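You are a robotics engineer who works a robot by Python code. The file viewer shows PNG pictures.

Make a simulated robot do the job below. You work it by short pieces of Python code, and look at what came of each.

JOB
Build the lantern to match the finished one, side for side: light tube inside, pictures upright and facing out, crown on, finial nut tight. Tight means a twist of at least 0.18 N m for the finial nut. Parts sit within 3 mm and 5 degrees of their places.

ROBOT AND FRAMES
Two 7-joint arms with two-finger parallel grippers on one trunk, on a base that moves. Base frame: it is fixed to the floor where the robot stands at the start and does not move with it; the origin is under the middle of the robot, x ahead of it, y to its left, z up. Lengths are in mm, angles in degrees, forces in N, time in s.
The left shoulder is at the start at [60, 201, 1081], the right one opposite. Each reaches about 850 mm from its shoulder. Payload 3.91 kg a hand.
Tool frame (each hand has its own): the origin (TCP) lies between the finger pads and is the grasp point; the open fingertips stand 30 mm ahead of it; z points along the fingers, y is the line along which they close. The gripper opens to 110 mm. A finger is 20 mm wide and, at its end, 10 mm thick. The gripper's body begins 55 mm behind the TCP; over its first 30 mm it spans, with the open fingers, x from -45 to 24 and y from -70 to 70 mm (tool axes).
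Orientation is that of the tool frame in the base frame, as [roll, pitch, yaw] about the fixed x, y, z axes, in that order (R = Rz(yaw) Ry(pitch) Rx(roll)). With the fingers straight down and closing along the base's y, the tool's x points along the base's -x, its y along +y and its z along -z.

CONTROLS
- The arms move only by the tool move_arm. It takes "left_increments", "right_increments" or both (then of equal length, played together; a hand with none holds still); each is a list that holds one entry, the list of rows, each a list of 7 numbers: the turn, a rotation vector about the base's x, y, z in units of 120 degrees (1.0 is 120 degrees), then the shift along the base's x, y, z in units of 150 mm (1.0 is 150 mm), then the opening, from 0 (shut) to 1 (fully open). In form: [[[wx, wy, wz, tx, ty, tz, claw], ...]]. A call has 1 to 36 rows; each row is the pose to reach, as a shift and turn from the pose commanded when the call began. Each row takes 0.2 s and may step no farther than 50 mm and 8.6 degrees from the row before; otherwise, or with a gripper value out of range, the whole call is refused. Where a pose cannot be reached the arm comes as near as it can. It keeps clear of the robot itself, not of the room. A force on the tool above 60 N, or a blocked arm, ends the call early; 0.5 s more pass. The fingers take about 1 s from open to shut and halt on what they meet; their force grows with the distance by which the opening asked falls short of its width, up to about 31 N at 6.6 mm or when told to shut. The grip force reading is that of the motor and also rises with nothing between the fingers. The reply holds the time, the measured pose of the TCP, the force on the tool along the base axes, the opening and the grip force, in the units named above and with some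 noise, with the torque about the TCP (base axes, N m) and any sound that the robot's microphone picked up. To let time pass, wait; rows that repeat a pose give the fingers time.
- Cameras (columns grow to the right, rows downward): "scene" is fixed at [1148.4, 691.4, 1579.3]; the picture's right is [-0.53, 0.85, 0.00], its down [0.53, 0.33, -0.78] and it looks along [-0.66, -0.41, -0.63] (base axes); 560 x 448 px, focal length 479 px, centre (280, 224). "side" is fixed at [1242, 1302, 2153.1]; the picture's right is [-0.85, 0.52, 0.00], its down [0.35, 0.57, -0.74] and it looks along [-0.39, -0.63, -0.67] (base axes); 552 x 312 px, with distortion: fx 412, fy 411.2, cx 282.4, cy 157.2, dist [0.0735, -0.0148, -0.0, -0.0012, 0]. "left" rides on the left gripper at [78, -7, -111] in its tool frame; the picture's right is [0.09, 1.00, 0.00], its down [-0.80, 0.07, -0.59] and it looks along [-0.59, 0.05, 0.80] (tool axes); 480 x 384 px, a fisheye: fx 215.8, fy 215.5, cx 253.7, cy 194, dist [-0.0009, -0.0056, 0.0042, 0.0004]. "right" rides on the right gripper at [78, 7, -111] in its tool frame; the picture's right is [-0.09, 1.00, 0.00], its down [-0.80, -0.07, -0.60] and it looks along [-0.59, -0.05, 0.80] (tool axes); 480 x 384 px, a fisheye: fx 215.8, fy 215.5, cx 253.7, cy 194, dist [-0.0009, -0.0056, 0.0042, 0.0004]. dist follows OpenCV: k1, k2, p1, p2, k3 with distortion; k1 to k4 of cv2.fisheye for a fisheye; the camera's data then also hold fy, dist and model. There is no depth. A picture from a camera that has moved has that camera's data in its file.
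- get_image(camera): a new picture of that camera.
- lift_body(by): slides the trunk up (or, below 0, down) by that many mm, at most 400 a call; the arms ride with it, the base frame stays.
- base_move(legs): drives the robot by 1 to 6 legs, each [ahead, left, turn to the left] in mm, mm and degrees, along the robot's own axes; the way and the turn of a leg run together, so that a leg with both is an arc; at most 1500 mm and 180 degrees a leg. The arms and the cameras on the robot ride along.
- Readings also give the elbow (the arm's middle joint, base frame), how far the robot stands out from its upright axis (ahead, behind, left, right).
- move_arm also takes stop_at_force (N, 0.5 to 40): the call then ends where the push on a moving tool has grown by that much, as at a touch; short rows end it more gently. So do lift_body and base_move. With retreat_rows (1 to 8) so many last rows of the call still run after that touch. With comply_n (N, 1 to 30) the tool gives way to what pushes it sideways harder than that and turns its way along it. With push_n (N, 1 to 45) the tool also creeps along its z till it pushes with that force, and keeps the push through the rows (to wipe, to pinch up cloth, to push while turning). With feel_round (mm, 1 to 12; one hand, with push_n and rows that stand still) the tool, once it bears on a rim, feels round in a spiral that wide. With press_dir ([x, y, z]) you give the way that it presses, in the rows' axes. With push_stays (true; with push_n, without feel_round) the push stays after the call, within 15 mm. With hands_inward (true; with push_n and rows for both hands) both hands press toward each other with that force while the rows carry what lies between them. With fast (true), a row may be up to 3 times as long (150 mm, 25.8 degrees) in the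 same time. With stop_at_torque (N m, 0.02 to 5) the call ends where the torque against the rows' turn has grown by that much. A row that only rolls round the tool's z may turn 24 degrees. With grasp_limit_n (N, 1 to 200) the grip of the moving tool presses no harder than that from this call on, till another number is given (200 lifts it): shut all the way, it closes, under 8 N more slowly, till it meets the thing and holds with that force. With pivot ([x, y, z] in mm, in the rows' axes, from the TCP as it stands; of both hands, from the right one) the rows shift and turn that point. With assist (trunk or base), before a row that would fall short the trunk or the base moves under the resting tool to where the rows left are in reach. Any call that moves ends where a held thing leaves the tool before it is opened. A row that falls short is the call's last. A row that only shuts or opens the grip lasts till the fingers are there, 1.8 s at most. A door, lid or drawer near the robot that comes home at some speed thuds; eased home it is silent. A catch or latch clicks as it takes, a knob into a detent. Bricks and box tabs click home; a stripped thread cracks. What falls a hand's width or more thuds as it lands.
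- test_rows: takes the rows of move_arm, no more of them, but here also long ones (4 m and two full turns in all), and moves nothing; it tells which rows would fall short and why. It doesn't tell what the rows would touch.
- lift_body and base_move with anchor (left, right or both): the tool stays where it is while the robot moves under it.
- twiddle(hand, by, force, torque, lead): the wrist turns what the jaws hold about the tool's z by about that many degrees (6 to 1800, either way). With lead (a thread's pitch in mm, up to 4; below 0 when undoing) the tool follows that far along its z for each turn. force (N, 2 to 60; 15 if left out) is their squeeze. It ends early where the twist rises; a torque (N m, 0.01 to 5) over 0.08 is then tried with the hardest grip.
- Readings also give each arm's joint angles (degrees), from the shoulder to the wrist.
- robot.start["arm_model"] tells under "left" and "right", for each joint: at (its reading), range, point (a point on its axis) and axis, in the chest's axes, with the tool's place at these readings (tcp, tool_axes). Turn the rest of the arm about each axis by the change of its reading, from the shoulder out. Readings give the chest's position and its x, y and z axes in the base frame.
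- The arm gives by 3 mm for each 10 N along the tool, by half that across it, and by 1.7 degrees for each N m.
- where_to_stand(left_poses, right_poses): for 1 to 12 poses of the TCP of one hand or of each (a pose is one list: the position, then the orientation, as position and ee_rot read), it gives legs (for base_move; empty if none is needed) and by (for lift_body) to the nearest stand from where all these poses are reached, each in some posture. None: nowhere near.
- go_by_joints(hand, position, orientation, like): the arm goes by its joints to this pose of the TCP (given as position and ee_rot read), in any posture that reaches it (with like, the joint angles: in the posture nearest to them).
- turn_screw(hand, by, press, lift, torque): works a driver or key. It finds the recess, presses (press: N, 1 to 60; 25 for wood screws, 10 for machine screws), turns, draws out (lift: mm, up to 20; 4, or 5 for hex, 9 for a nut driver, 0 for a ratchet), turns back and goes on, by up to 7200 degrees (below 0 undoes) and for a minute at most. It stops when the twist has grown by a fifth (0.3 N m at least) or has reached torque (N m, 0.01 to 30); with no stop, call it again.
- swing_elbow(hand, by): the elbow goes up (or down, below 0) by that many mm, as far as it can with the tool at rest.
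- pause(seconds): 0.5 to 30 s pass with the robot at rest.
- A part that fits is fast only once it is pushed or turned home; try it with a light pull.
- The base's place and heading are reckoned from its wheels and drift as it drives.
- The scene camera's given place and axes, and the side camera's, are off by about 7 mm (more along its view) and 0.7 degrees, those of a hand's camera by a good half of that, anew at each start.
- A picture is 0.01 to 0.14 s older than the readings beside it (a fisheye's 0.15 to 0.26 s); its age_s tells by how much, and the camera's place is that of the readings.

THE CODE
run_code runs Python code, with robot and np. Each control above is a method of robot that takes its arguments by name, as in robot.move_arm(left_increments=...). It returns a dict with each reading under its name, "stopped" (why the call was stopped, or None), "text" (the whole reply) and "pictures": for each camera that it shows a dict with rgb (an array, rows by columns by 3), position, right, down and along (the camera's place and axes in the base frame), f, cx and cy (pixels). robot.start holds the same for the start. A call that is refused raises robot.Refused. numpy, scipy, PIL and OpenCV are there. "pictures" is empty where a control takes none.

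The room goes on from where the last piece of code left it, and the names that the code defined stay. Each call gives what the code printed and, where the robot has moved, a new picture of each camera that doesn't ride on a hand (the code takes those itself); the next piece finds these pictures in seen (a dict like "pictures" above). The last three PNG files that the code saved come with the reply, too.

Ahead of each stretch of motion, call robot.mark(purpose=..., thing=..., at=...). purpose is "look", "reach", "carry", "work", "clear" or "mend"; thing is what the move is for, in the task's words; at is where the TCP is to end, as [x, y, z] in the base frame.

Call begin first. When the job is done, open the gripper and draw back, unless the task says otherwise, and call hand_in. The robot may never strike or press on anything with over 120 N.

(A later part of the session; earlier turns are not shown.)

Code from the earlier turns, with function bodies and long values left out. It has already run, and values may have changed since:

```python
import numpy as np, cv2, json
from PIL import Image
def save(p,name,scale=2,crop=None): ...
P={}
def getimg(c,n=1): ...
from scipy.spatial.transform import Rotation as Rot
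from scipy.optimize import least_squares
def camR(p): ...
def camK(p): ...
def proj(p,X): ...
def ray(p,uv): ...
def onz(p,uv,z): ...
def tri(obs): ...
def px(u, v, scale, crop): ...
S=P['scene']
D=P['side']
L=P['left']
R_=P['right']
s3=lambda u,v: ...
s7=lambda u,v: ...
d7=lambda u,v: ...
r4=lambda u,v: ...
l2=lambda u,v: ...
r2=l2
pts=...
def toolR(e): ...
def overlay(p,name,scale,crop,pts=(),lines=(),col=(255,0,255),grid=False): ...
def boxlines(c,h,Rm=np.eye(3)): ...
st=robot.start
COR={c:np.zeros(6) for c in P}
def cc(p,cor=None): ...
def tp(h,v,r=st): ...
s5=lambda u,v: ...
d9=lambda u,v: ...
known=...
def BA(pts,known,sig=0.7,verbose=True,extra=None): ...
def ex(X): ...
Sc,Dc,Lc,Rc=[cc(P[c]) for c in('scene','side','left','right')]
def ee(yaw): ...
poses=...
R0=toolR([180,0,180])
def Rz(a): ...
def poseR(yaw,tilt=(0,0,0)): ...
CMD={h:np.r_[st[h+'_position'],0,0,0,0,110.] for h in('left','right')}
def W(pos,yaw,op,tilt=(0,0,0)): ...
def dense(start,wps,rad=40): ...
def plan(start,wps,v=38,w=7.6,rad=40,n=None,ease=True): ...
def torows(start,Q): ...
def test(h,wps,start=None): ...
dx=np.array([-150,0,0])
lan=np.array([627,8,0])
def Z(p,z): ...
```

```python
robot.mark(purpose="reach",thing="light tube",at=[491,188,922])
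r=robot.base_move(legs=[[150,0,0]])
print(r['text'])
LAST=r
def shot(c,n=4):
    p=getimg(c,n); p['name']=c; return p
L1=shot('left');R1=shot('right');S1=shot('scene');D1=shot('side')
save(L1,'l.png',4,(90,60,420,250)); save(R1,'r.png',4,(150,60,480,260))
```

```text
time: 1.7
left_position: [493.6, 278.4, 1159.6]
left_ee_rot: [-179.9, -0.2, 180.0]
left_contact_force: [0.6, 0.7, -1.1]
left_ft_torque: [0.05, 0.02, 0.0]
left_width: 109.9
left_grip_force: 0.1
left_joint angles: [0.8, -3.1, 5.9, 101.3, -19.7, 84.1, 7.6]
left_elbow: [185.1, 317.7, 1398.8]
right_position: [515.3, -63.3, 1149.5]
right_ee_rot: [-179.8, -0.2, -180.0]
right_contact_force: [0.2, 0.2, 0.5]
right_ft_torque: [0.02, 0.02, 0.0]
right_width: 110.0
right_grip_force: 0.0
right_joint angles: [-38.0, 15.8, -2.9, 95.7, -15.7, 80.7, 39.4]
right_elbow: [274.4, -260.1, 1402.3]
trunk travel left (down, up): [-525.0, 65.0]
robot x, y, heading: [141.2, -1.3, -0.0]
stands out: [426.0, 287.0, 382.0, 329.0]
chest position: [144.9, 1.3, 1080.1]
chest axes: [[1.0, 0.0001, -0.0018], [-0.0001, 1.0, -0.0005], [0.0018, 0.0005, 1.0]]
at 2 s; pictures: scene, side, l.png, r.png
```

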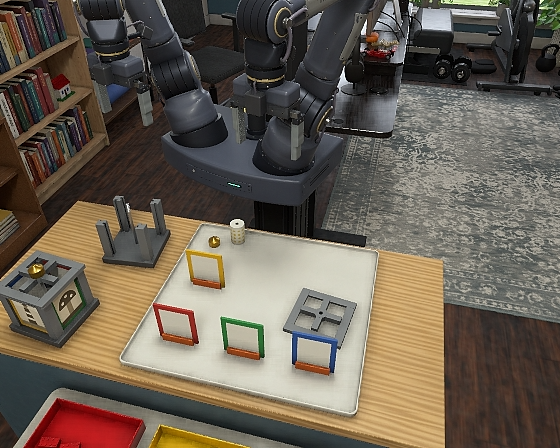

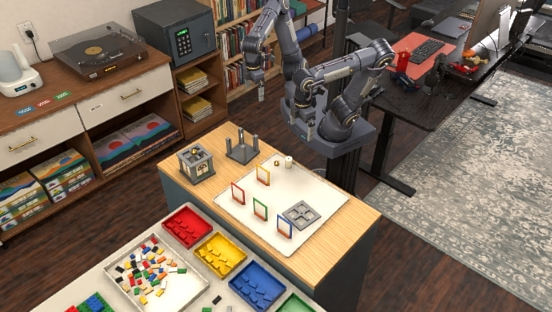

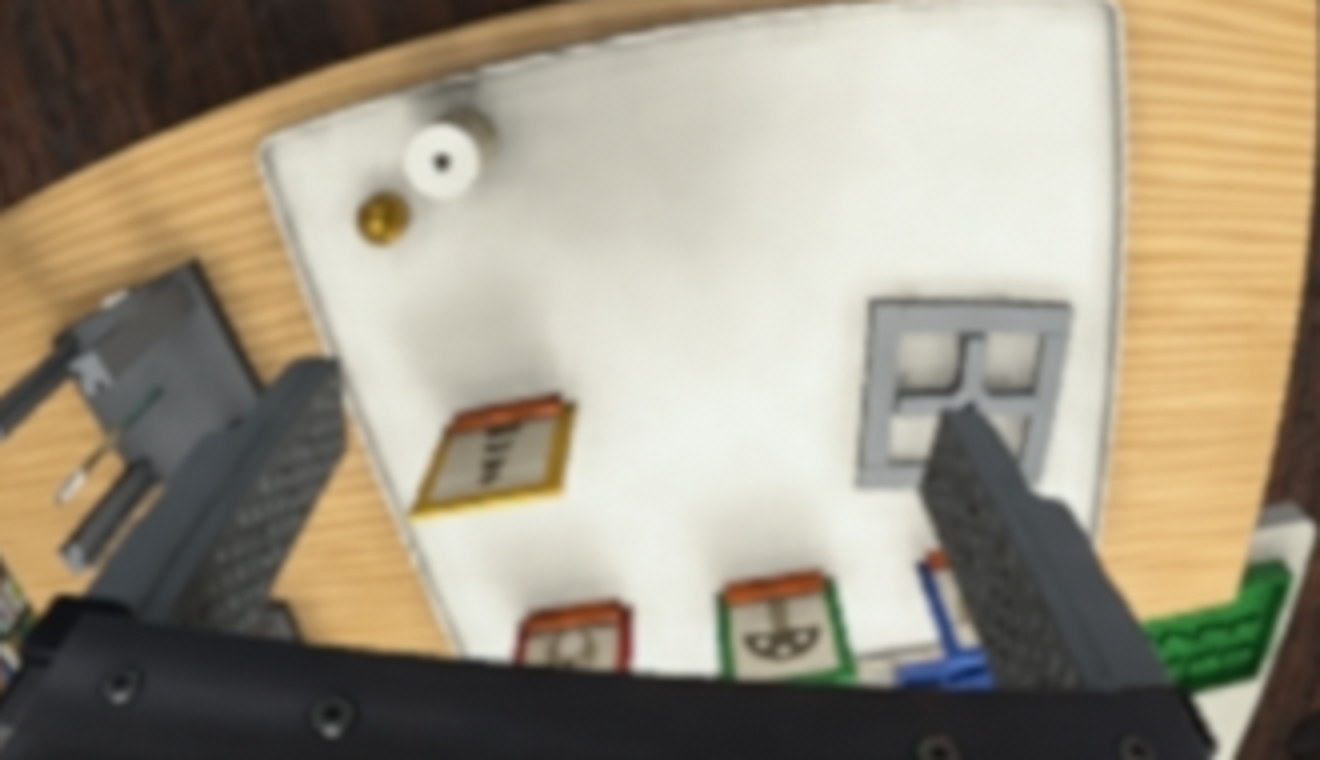

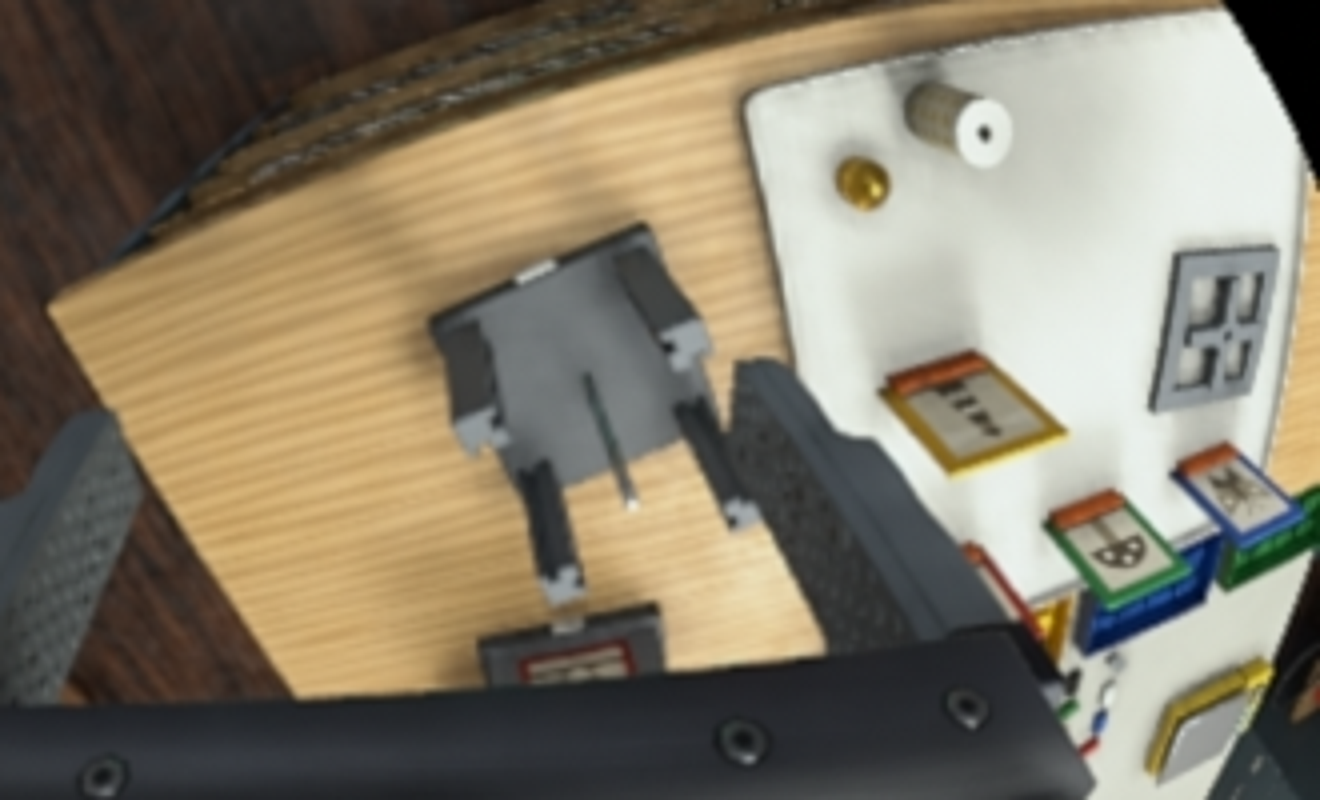

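```python
ps=[robot.get_image(camera='left') for i in range(5)]
for q in ps: print(np.round(q['pictures']['left']['position'],2).tolist(),np.round(q['pictures']['left']['along'],4).tolist(),q.get('left_position'))
print(ps[0].keys())
save(R1,'r.png',10,(245,105,355,235)); save(L1,'l.png',10,(85,75,225,210)); save(R1,'s.png',10,(345,70,480,225))
```

```text
[416.1, 270.1, 1270.8] [0.5899, 0.0505, -0.8059] None
[416.1, 270.1, 1270.8] [0.5899, 0.0505, -0.8059] None
[416.1, 270.1, 1270.8] [0.5899, 0.0505, -0.8059] None
[416.1, 270.1, 1270.8] [0.5899, 0.0505, -0.8059] None
[416.1, 270.1, 1270.8] [0.5899, 0.0505, -0.8059] None
dict_keys(['stopped', 'text', 'taken', 'pictures'])
at 2 s; pictures: r.png, l.png, s.png
```

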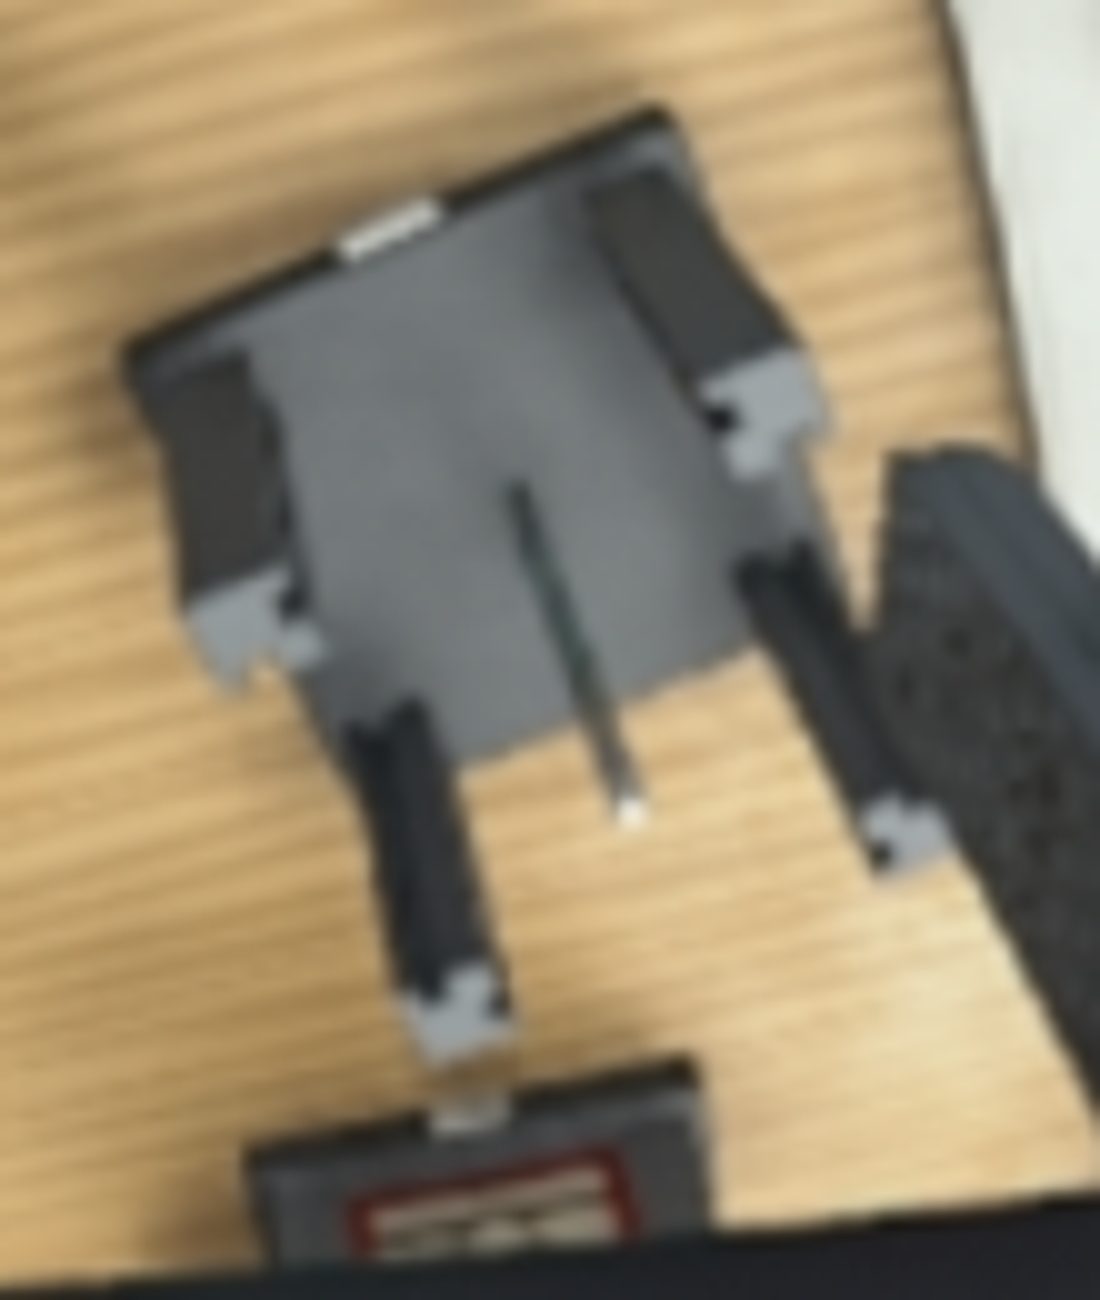

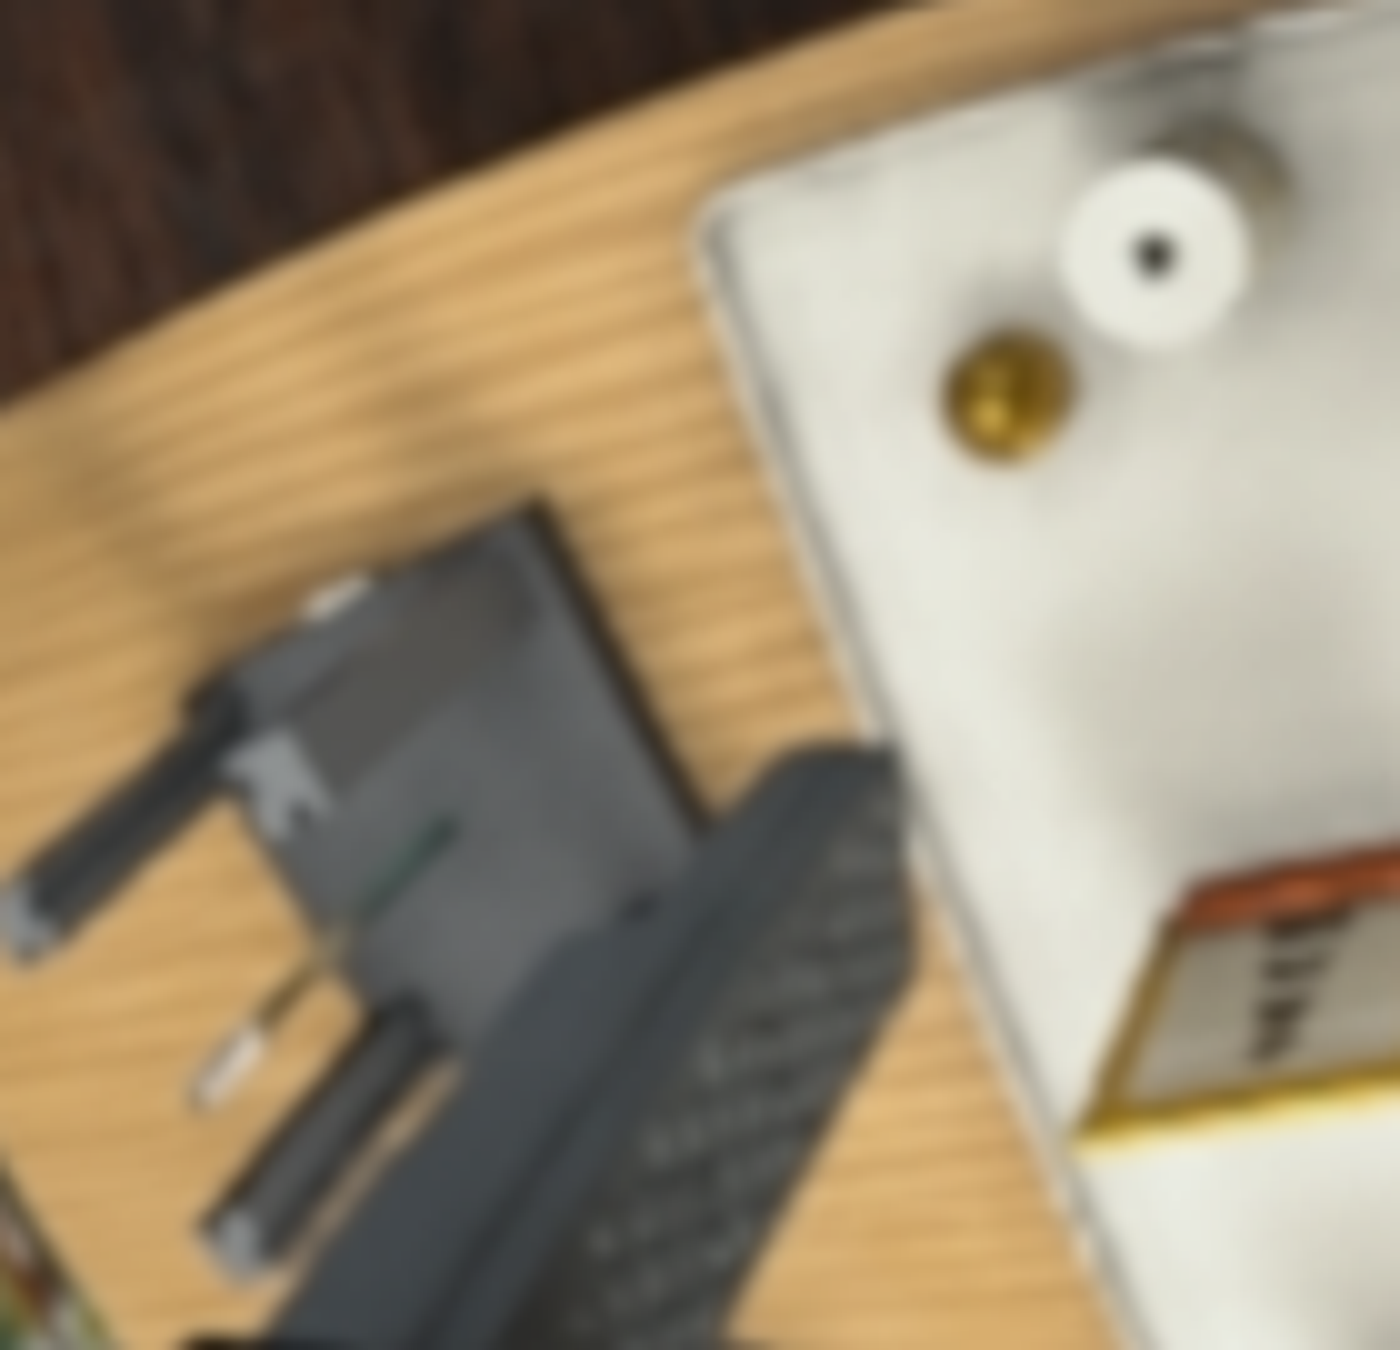

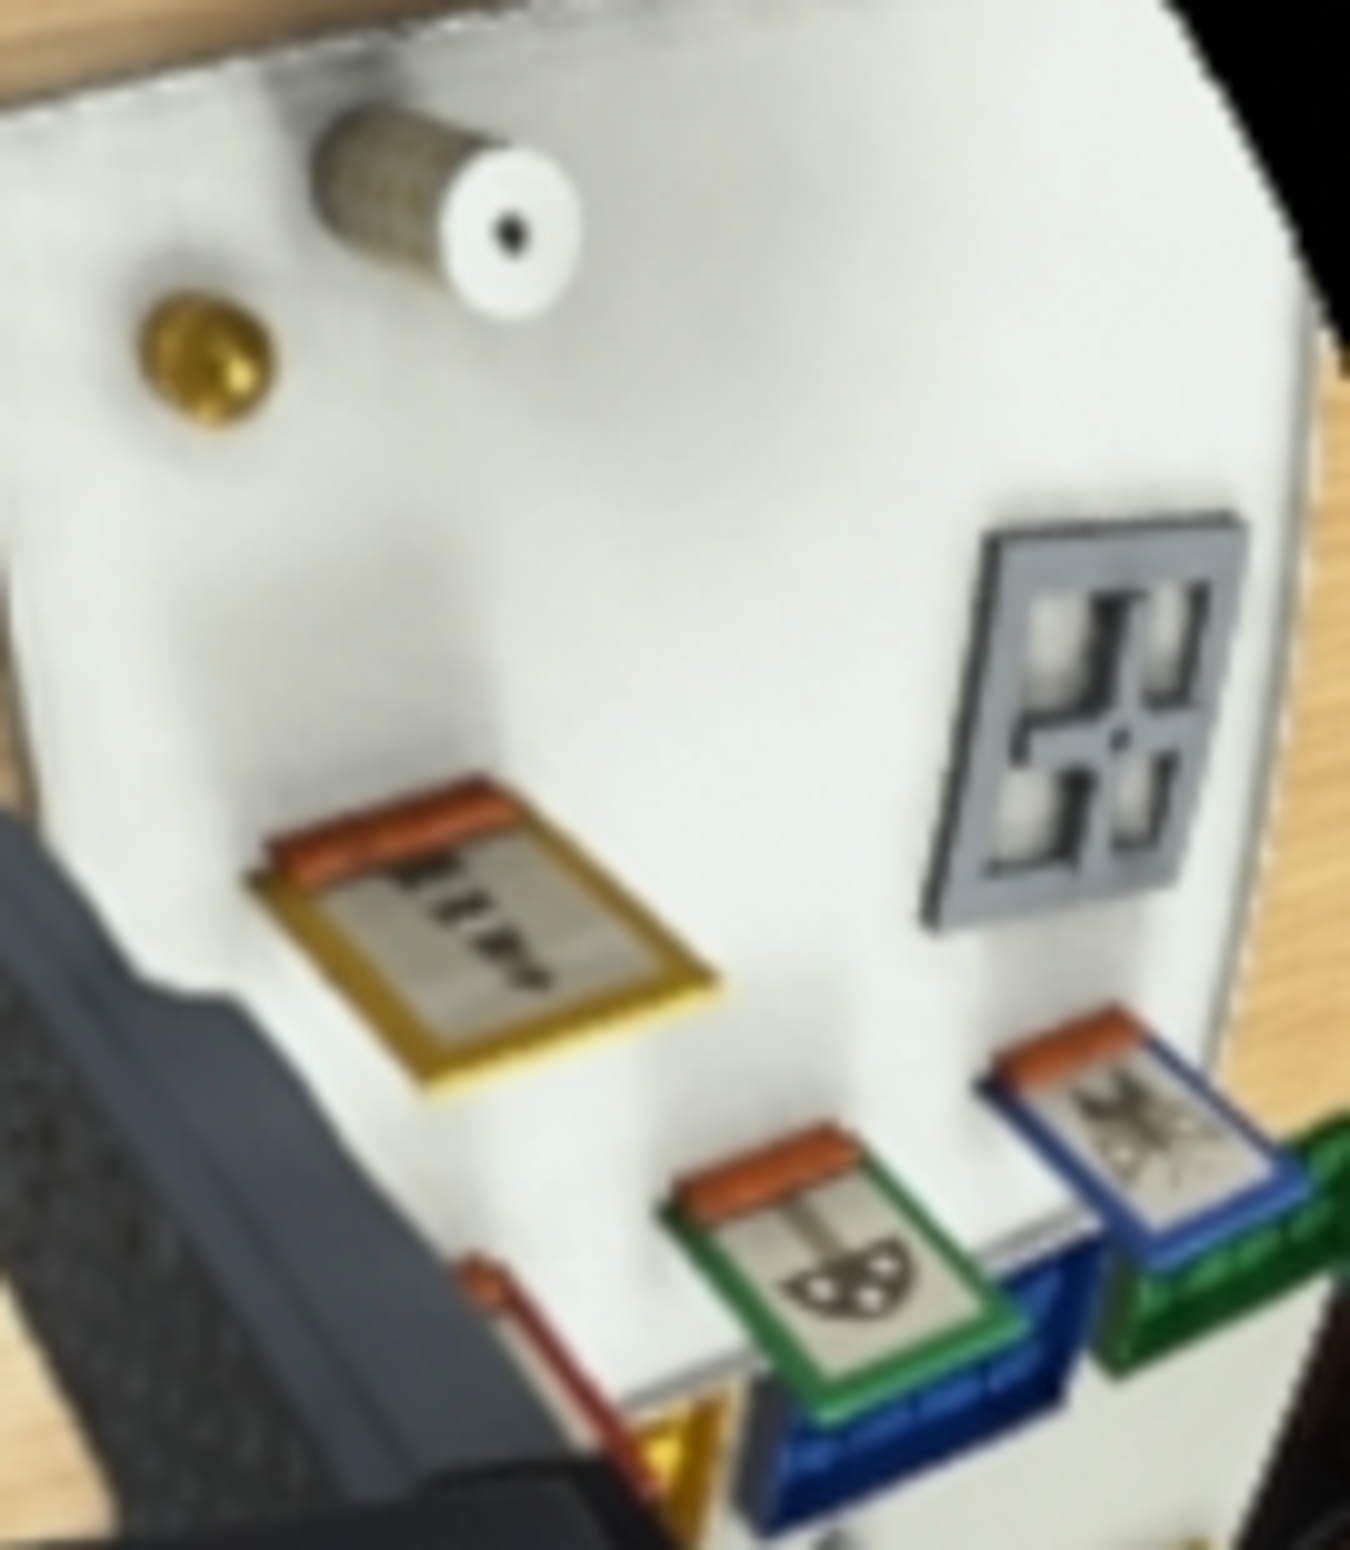

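```python
PC={}  # per-picture corrections (world axes): rotvec deg, shift mm
def wcor(p,k,about=None):
    Q=Rot.from_rotvec(np.radians(k[:3])).as_matrix(); q=dict(p)
    q['right'],q['down'],q['along']=camR(p)@Q.T
    o=np.asarray(p['position']) if about is None else np.asarray(about)
    q['position']=o+Q@(np.asarray(p['position'])-o)+k[3:]
    return q
DR=np.zeros(3)
def drift(k): return np.array([0,0,k[2],k[0],k[1],0])
def cam(p,cor=None,pc=None,dr=None):
    pc=PC if pc is None else pc; dr=DR if dr is None else dr
    q=cc(p,cor)
    if p.get('id') in pc: q=wcor(q,pc[p['id']])
    if p.get('pre'): q=wcor(q,drift(dr),(0,0,0))
    return q
for p,i in((L,'L0'),(R_,'R0'),(L1,'L1'),(R1,'R1')): p['id']=i; PC[i]=np.zeros(6)
L['pre']=R_['pre']=True
def BA2(pts,known,sig=0.5,verbose=True,extra=None):
    global DR
    names=list(pts); X0=np.array([tri([(cam(p),uv) for p,uv in pts[k]])[0] for k in names])
    cs=list(COR); ids=list(PC); n1=24+6*len(ids)
    def un(x): return {c:x[6*i:6*i+6] for i,c in enumerate(cs)},{c:x[24+6*i:30+6*i] for i,c in enumerate(ids)},x[n1:n1+3],x[n1+3:].reshape(-1,3)
    def f(x):
        cor,pc,dr,X=un(x); r=[]; cache={}
        def g(p):
            if id(p) not in cache: cache[id(p)]=cam(p,cor,pc,dr)
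            return cache[id(p)]
        for k,Xk in zip(names,X):
            for p,uv in pts[k]: r+=list((proj(g(p),Xk)[0]-uv)/sig)
        for p,Xk,uv,pre in known:
            if pre: Xk=Rz(dr[2])@Xk+np.r_[dr[:2],0]
            r+=list((proj(g(p),Xk)[0]-uv)/sig)
        for c in cs: r+=list(cor[c]/(np.array([.7,.7,.7,7,7,12]) if c in('scene','side') else np.array([.4,.4,.4,3,3,4])))
        for c in ids: r+=list(pc[c]/np.array([.1,.1,.1,.5,.5,.5]))
        r+=list(dr/np.array([4,4,.4]))
        if extra: r+=list(extra(dict(zip(names,X))))
        return np.array(r)
    sol=least_squares(f,np.r_[np.concatenate([COR[c] for c in cs]),np.concatenate([PC[c] for c in ids]),DR,X0.ravel()],loss='soft_l1',max_nfev=25)
    cor,pc,DR,X=un(sol.x); COR.update(cor); PC.update(pc); X=dict(zip(names,X))
    if verbose:
        for c in cs: print(c,np.round(COR[c],2).tolist())
        for c in ids: print(c,np.round(PC[c],2).tolist())
        print('drift',np.round(DR,2).tolist())
        for k in names: print(k,X[k],[np.round(proj(cam(p),X[k])[0]-uv,1).tolist() for p,uv in pts[k]])
    return X
known2=[k+(True,) for k in known]
ra=lambda u,v:px(u,v,10,(245,105)); la=lambda u,v:px(u,v,10,(85,75)); rb=lambda u,v:px(u,v,10,(345,70)); l4=lambda u,v:px(u,v,4,(90,60)); r4b=lambda u,v:px(u,v,4,(150,60))
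pts['tube top']+=[(L1,la(1154,256)),(R1,rb(511,233))]
pts['crown hole']+=[(R1,rb(1119,739))]
pts['nut']+=[(L1,la(1007,396)),(R1,rb(207,357))]
pts['table corner NR']+=[(R1,r4b(50,307))]
pts['base NL top']+=[(R1,ra(676,133)),(L1,la(523,510))]
pts['post NL']+=[(R1,ra(768,410)),(L1,la(277,785))]
pts['post NR']+=[(R1,ra(255,628)),(L1,la(22,925))]
pts['post FR']+=[(R1,ra(458,1012)),(L1,la(238,1250))]
pts['post FL']+=[(R1,ra(907,838))]
pts['rod bottom']+=[(R1,ra(517,488)),(L1,la(452,822))]
pts['rod top']=[(R1,ra(629,811)),(L1,la(202,1098)),(S,s7(890,132))]
pts['yellow -y']+=[(R1,rb(425,1090)),(L1,la(1075,1145))]
pts['yellow +y']+=[(R1,rb(722,985)),(L1,l4(561,490))]
pts['green -y']+=[(R1,rb(828,1420))]
pts['green +y']+=[(R1,rb(1028,1330))]
pts['blue top -y']+=[(R1,rb(1155,1270))]
pts['blue top +y']+=[(R1,rb(1312,1187))]
pts['crown NR']=[(R1,rb(1000,545)),(L1,l4(873,303)),(S,s3(912,354)),(D,d7(998,595))]
pts['crown NL']=[(R1,rb(1248,525)),(L1,l4(1072,308)),(S,s3(1072,399)),(D,d7(1130,708))]
pts['crown FR']=[(R1,rb(938,935)),(L1,l4(858,488)),(S,s3(850,475)),(D,d7(855,690))]
import time; t0=time.time()
X=BA2(pts,known2,extra=ex); print(time.time()-t0)
```

```text
scene [-0.27, 0.87, 1.24, 1.54, 2.4, -7.41]
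side [-0.25, 0.86, -0.15, 2.02, -2.66, 10.53]
left [-0.06, 0.09, -0.4, 2.1, -0.15, -0.07]
right [0.11, -0.27, 0.04, 0.89, -0.63, 2.51]
L0 [0.03, -0.03, 0.05, 0.14, 0.23, -0.04]
R0 [-0.02, 0.01, -0.01, -0.14, -0.15, 0.07]
L1 [-0.04, 0.02, -0.02, -0.14, -0.17, 0.04]
R1 [0.01, -0.01, -0.0, 0.14, 0.18, -0.11]
drift [0.58, -0.51, -0.02]
tube top [491.9 187.5 915. ] [[0.1, -0.3], [0.2, 0.0], [-0.2, -0.0], [0.7, 0.1], [-0.1, -0.1], [-0.2, 0.2]]
crown hole [600.8 452.7 880.1] [[0.3, -0.1], [0.1, 0.2], [-0.2, -0.0], [-0.3, -0.2], [0.1, 0.4]]
nut [529.3 147.8 872.8] [[0.0, 0.0], [0.3, -0.1], [0.5, 0.1], [-0.3, -0.2], [-0.2, 0.2]]
table corner NR [ 565.6 -259.5  858.7] [[0.2, 0.2], [0.1, 0.4], [-1.2, 3.0], [-0.1, 0.1], [0.2, -0.4]]
tray NL [375.7 479.5 874.5] [[-0.2, 0.2], [0.4, -0.2], [-0.0, 0.0]]
blue top -y [717.3 456.7 952.7] [[0.2, -0.3], [-0.6, 0.2], [0.2, 0.2], [-0.3, 0.0]]
blue top +y [695.2 526.3 952.7] [[-0.0, 0.0], [0.1, -0.2], [0.0, 0.3], [0.1, -0.1]]
base NL top [553.7  38.8 877. ] [[0.1, 0.1], [0.2, -0.4], [0.2, 0.0], [0.0, -0.2], [-0.3, 0.7]]
base FL top [655.2  81.7 877.2] [[-0.3, -0.1], [0.8, 0.6]]
base FR top [700.  -23.6 877.2] [[0.1, 0.1], [-0.1, -0.3]]
post NL [570.8  31.4 968. ] [[-0.1, 0.1], [-0.3, 0.4], [-0.0, -0.7], [-0.1, 0.2], [0.1, -0.3]]
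post FL [651.2  63.9 967.5] [[-0.7, -0.4], [-0.2, 0.1], [0.5, -0.2]]
post FR [682.3 -15.1 967.5] [[-0.2, -0.5], [-0.2, -0.1], [0.2, 0.0], [0.1, -0.0]]
post NR [602.9 -47.4 967.7] [[-0.1, -0.0], [0.0, 0.2], [0.0, 0.1], [-0.0, -0.2]]
rod bottom [626.9   8.  877.3] [[0.3, 0.1], [-0.1, -0.6], [-0.2, 0.5], [0.1, 0.1]]
yellow -y [648.5 177.2 952.7] [[0.1, 0.1], [0.2, -0.4], [0.0, 0.2], [-0.1, 0.0]]
yellow +y [626.6 247.9 952.7] [[-0.1, 0.1], [-0.3, -0.4], [0.1, -0.1], [0.1, -0.0]]
red -y [786.2 217.3 952.7] [[0.1, 0.1], [-0.1, -0.4]]
red +y [763.6 288.1 952.8] [[0.0, 0.2], [0.1, -1.1]]
green -y [751.5 337.2 952.9] [[0.2, 0.0], [0.0, 0.1], [-0.7, -0.0]]
green +y [730.  407.9 952.9] [[-0.2, 0.4], [0.3, -0.2], [0.1, -0.5]]
rod top [627.4   8.1 988.2] [[0.1, -0.1], [-0.1, -0.0], [-0.2, 0.0]]
crown NR [553.7 390.8 871.3] [[0.1, -0.2], [-0.1, 0.1], [-0.1, -0.0], [0.1, 0.2]]
crown NL [537.6 500.  871.9] [[0.4, -0.0], [0.1, -0.1], [-0.3, 0.1], [0.1, 0.1]]
crown FR [663.  406.7 871.6] [[-0.4, -0.0], [0.1, 0.1], [0.1, -0.1], [0.0, -0.1]]
9.468445062637329
at 2 s; pictures: none, as the robot has not moved
```

```python
def circ(c,r,n=24):
    a=np.linspace(0,2*np.pi,n+1); Pp=np.c_[c[0]+r*np.cos(a),c[1]+r*np.sin(a),np.full(n+1,c[2])]
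    return list(zip(Pp[:-1],Pp[1:]))
def around(p,Xc,half):
    u=proj(p,Xc)[0]; return (int(u[0]-half),int(u[1]-half),int(u[0]-half)+2*half,int(u[1]-half)+2*half)
def multi(ps,Xc,lines,name,halves,size=640,pts=()):
    ims=[]
    for p,h in zip(ps,halves):
        q=cam(p); ims.append(cv2.resize(overlay(q,None,size/(2*h),around(q,Xc,h),lines=lines,pts=pts),(size,size)))
    if len(ims)==4: a=np.vstack([np.hstack(ims[:2]),np.hstack(ims[2:])])
    else: a=np.hstack(ims)
    Image.fromarray(a).save(name)
tb=X['tube top']; nt=X['nut']
ln=circ(tb,15)+circ(Z(tb,866),15)+circ(tb,3)+circ(Z(nt,866),12)+circ(Z(nt,878),12)+[(Z(nt,878),Z(nt,888))]
multi([S,D,R1,L1],(tb+nt)/2-[0,0,5],ln,'s.png',[32,20,32,32])
```

```text
at 2 s; pictures: s.png
```

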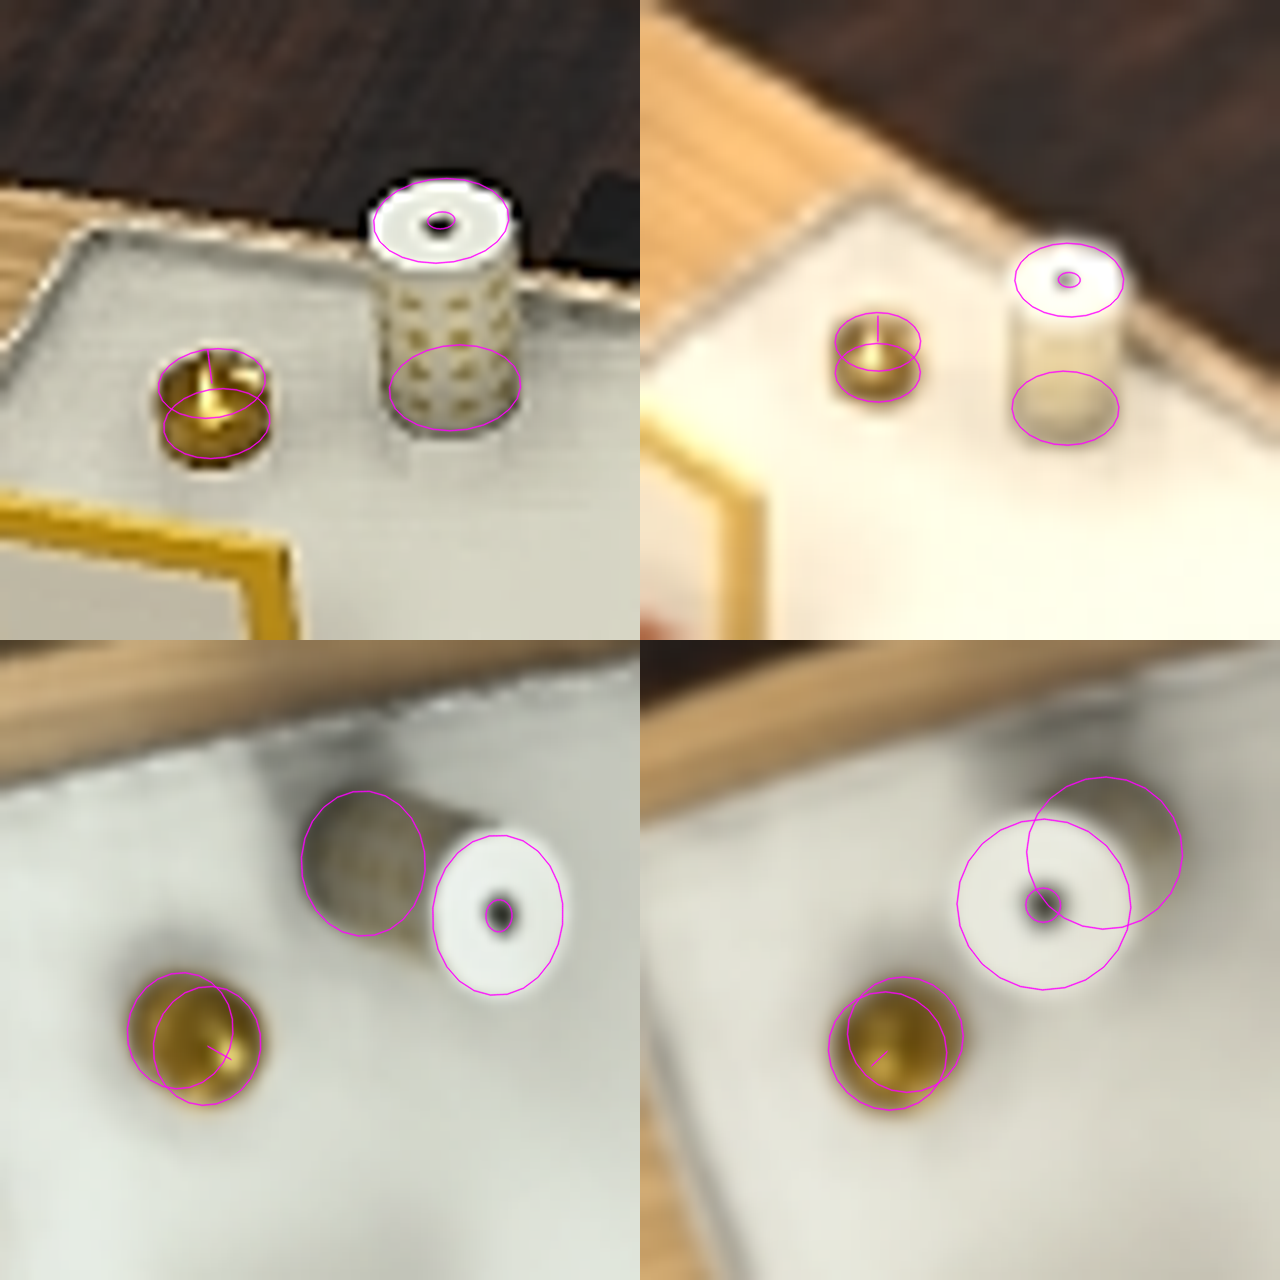

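```python
def tiltv(az,ang): # fingers lean so that they point toward azimuth az
    a=np.radians(az); return np.array([np.sin(a),-np.cos(a),0])*ang
print(poseR(82,tiltv(82,45)).round(2).tolist())
CMD['left']=W([494.0,277.3,1159.8],0,110); CMD['right']=W([515.0,-63.4,1149.4],0,110)
HIST=[]
def mv(left=None,right=None,v=38,w=7.6,rad=40,hold=0,n=None,ease=True,quiet=False,**kw):
    global LAST
    wp={h:x for h,x in(('left',left),('right',right)) if x is not None}
    N=n or max(len(plan(CMD[h],x,v,w,rad,ease=ease)) for h,x in wp.items())
    Q={h:plan(CMD[h],x,v,w,rad,n=N,ease=ease) for h,x in wp.items()}
    if hold: Q={h:np.vstack([q]+[q[-1:]]*hold) for h,q in Q.items()}
    assert N+hold<=36,N
    r=robot.move_arm(**{h+'_increments':[torows(CMD[h],q)] for h,q in Q.items()},**kw)
    LAST=r
    for h in Q: CMD[h]=Q[h][-1].copy()
    report(r,list(Q),N+hold)
    if r['stopped'] or kw: print('  TEXT:',[l for l in r['text'].split('\n') if not l.startswith(('left_','right_','trunk','robot x','stands','chest','time'))])
    return r
def report(r,hs=('left',),N=None):
    print('t',r['time'],'rows',N,'stopped',r['stopped'])
    for h in hs:
        c=CMD[h]; e=np.array(r[h+'_position'])-c[:3]; er=np.degrees(Rot.from_matrix(toolR(r[h+'_ee_rot'])@poseR(c[3],c[4:7]).T).as_rotvec())
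        HIST.append((h,c.copy(),e,er))
        print(' ',h,r[h+'_position'],'err',e,np.round(er,2).tolist(),'F',r[h+'_contact_force'],'T',r[h+'_ft_torque'],'w',r[h+'_width'],'g',r[h+'_grip_force'],'q',r[h+'_joint angles'])
    for k in r:
        if 'sound' in k or 'heard' in k: print(k,r[k])
park=W([598,-205,1050],82,110,tiltv(82,45))
print(test('right',[park]))
print(test('left',[W(Z(tb,990),23.5,56),W(Z(tb,930),23.5,56),W(Z(tb,1070),23.5,56),W([627,8,1070],23.5,56),W([627,8,940],23.5,56)]))
```

```text
[[-0.1, -0.99, 0.1], [-0.7, 0.14, 0.7], [-0.71, 0.0, -0.71]]
every row is in reach
every row is in reach
at 2 s; pictures: scene, side
```

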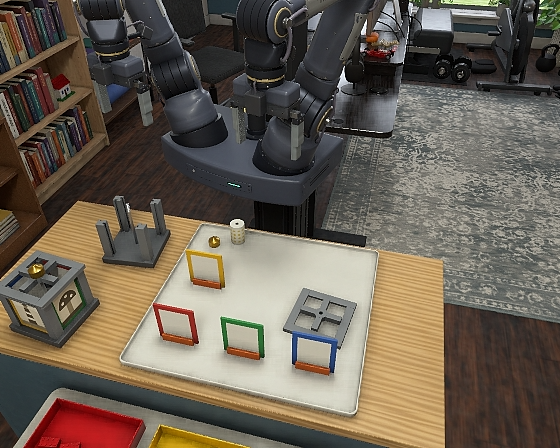

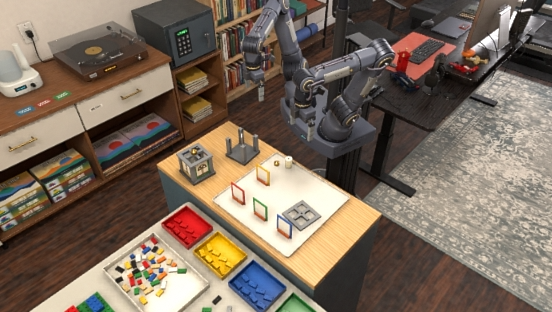

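```python
robot.mark(purpose="reach",thing="light tube",at=[492,187.5,930])
r=mv(left=[W(Z(tb,1040),20,60),W(Z(tb,965),23.5,56)],right=[park],rad=70)
print(r['text'])
L2=shot('left');R2=shot('right');S2=shot('scene')
for p,i in((L2,'L2'),(R2,'R2')): p['id']=i; PC[i]=np.zeros(6)
overlay(cam(L2),'l.png',4,(90,40,420,250),lines=ln); save(R2,'r.png',4,(100,40,430,260))
```

```text
t 5.1 rows 14 stopped None
  left [490.9, 187.5, 966.8] err [-1.   0.   1.8] [-0.3, 0.2, -0.2] F [-0.7, 0.9, -0.9] T [-0.02, -0.01, 0.03] w 56.9 g 0.2 q [-3.4, 16.6, 6.1, 124.7, -30.0, 46.4, 54.9]
  right [597.0, -208.2, 1048.7] err [-1.  -3.2 -1.3] [-0.1, 0.01, -0.2] F [-0.2, -0.3, 0.4] T [-0.02, -0.01, -0.02] w 110.0 g 0.0 q [15.0, 20.3, -0.1, 100.2, 28.3, 63.2, -112.0]
time: 5.1
left_position: [490.9, 187.5, 966.8]
left_ee_rot: [-179.8, -0.3, -156.7]
left_contact_force: [-0.7, 0.9, -0.9]
left_ft_torque: [-0.02, -0.01, 0.03]
left_width: 56.9
left_grip_force: 0.2
left_joint angles: [-3.4, 16.6, 6.1, 124.7, -30.0, 46.4, 54.9]
left_elbow: [300.4, 306.2, 1387.2]
right_position: [597.0, -208.2, 1048.7]
right_ee_rot: [-180.0, 44.9, -98.2]
right_contact_force: [-0.2, -0.3, 0.4]
right_ft_torque: [-0.02, -0.01, -0.02]
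right_width: 110.0
right_grip_force: 0.0
right_joint angles: [15.0, 20.3, -0.1, 100.2, 28.3, 63.2, -112.0]
right_elbow: [314.6, -336.3, 1366.7]
left joints allow a turn about the tool's z of: [260.0, -210.0]
right joints allow a turn about the tool's z of: [300.0, -130.0]
trunk travel left (down, up): [-525.0, 65.0]
robot x, y, heading: [141.0, -1.3, -0.0]
stands out: [525.0, 287.0, 374.0, 414.0]
chest position: [143.3, -1.5, 1079.9]
chest axes: [[1.0, 0.0001, -0.0016], [-0.0001, 1.0, 0.0002], [0.0016, -0.0002, 1.0]]
at 5 s; pictures: scene, side, l.png, r.png
```

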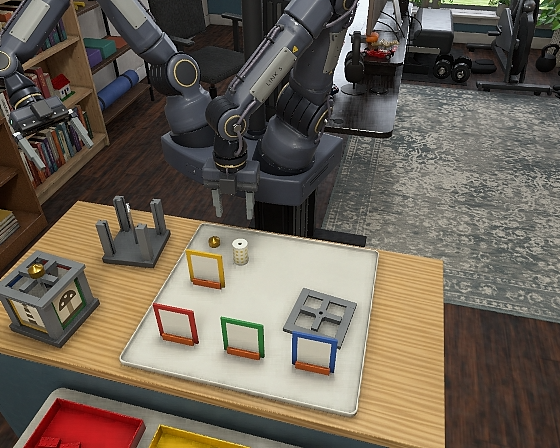

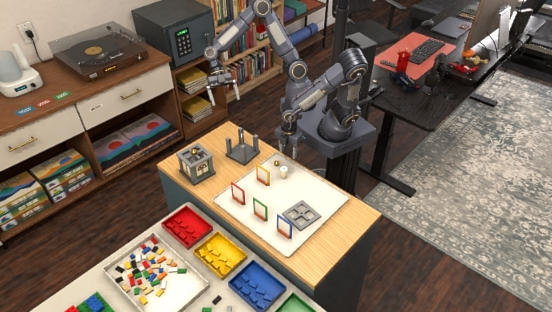

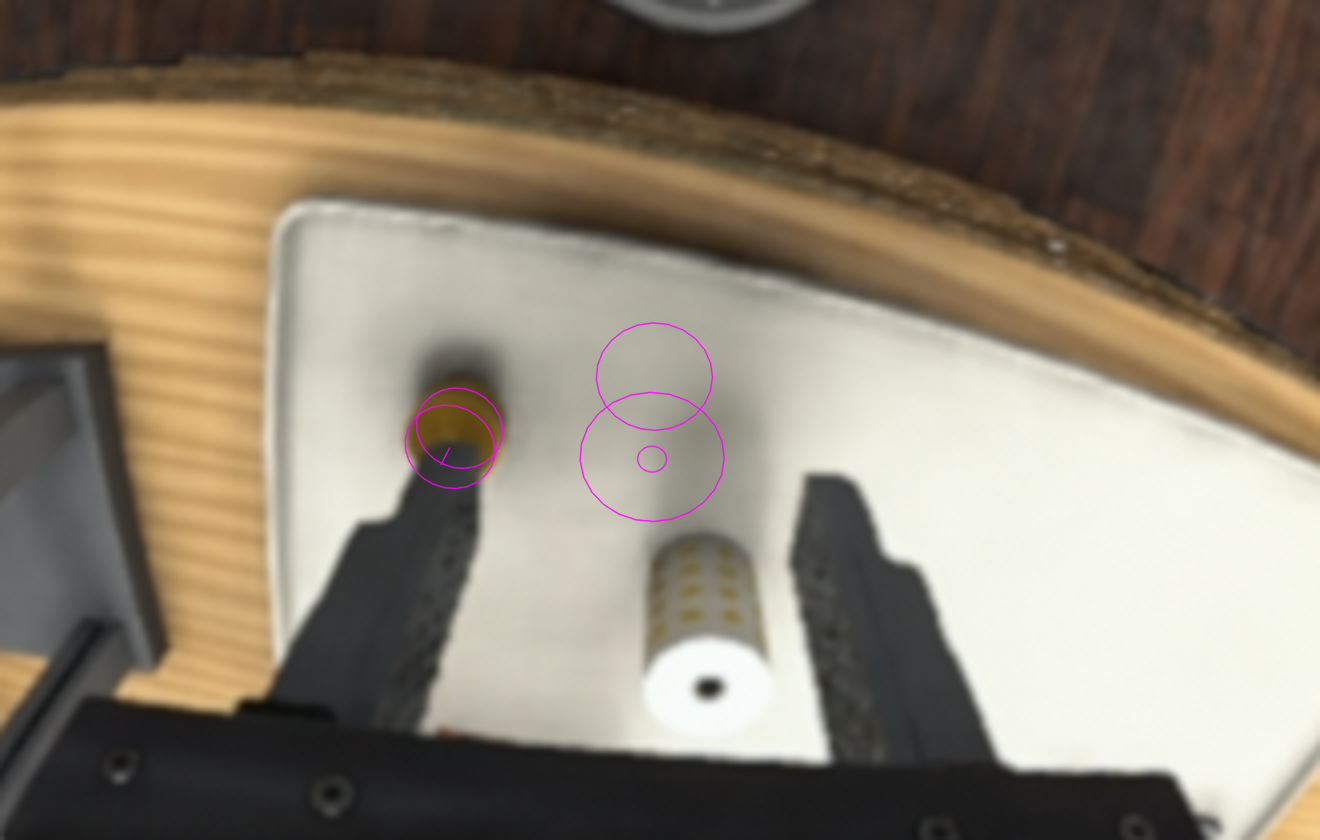

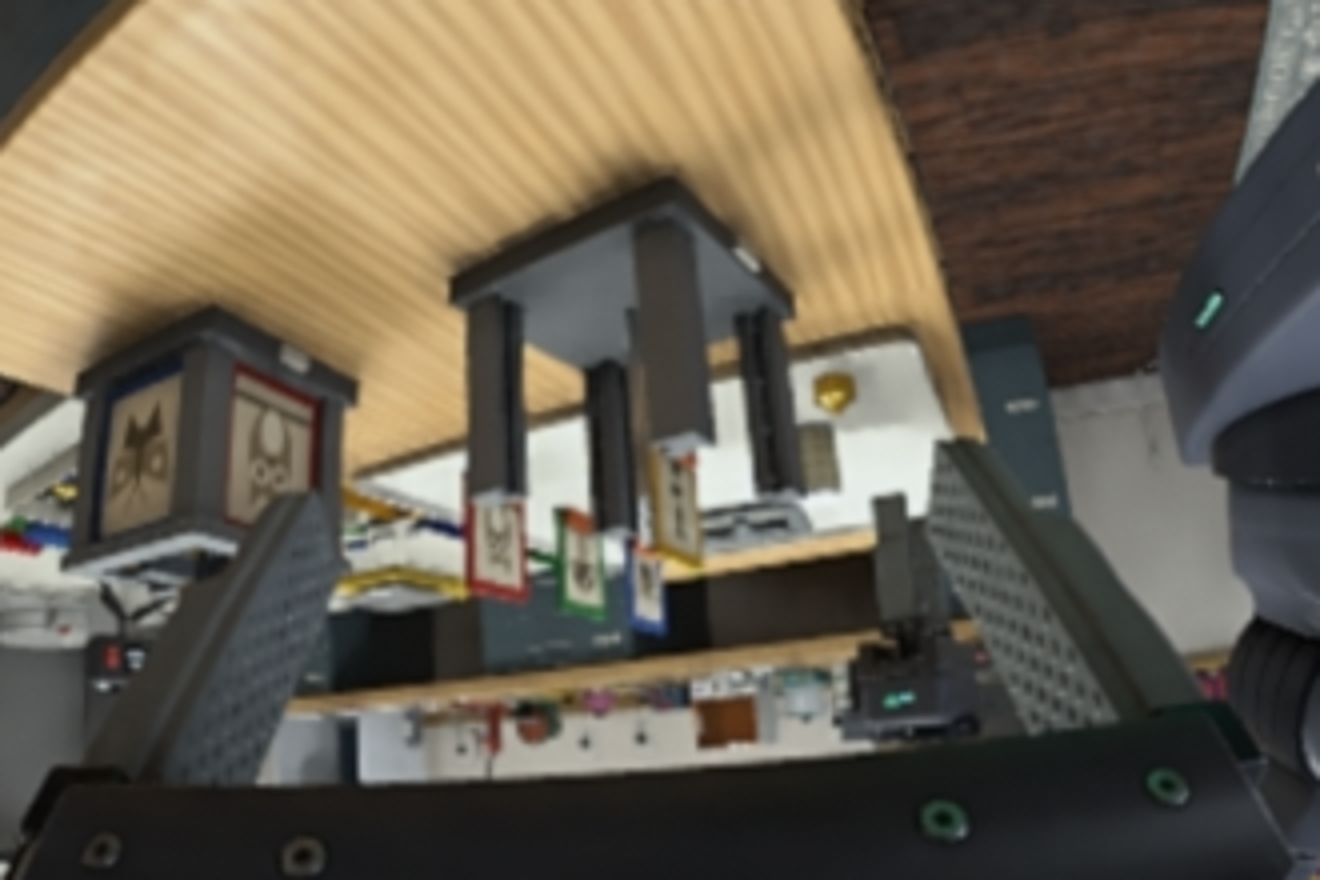

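```python
D2=shot('side')
lb=lambda u,v:px(u,v,4,(90,40))
print(onz(cam(L2),lb(709,687),915))
a=np.abs(S2['rgb'].astype(int)-S['rgb'].astype(int)).max(2)
save(np.dstack([np.clip(a*3,0,255)]*3),'s.png',3,(0,170,450,448))
tb2=onz(cam(L2),lb(709,687),915)[0]
ln=circ(tb2,16)+circ(Z(tb2,865),16)+circ(tb2,3.5)+circ(Z(nt,865),12.5)+circ(Z(nt,877),12.5)+[(Z(nt,877),Z(nt,887))]
multi([S2,D2,R2,L2],(tb2+nt)/2-[0,0,5],ln,'l.png',[32,20,32,64])
Image.fromarray(R2['rgb']).crop((110,100,320,210)).rotate(180).resize((1470,770),Image.BICUBIC).save('r.png')
```

```text
[[539.8 229.7 915. ]]
at 5 s; pictures: s.png, l.png, r.png
```

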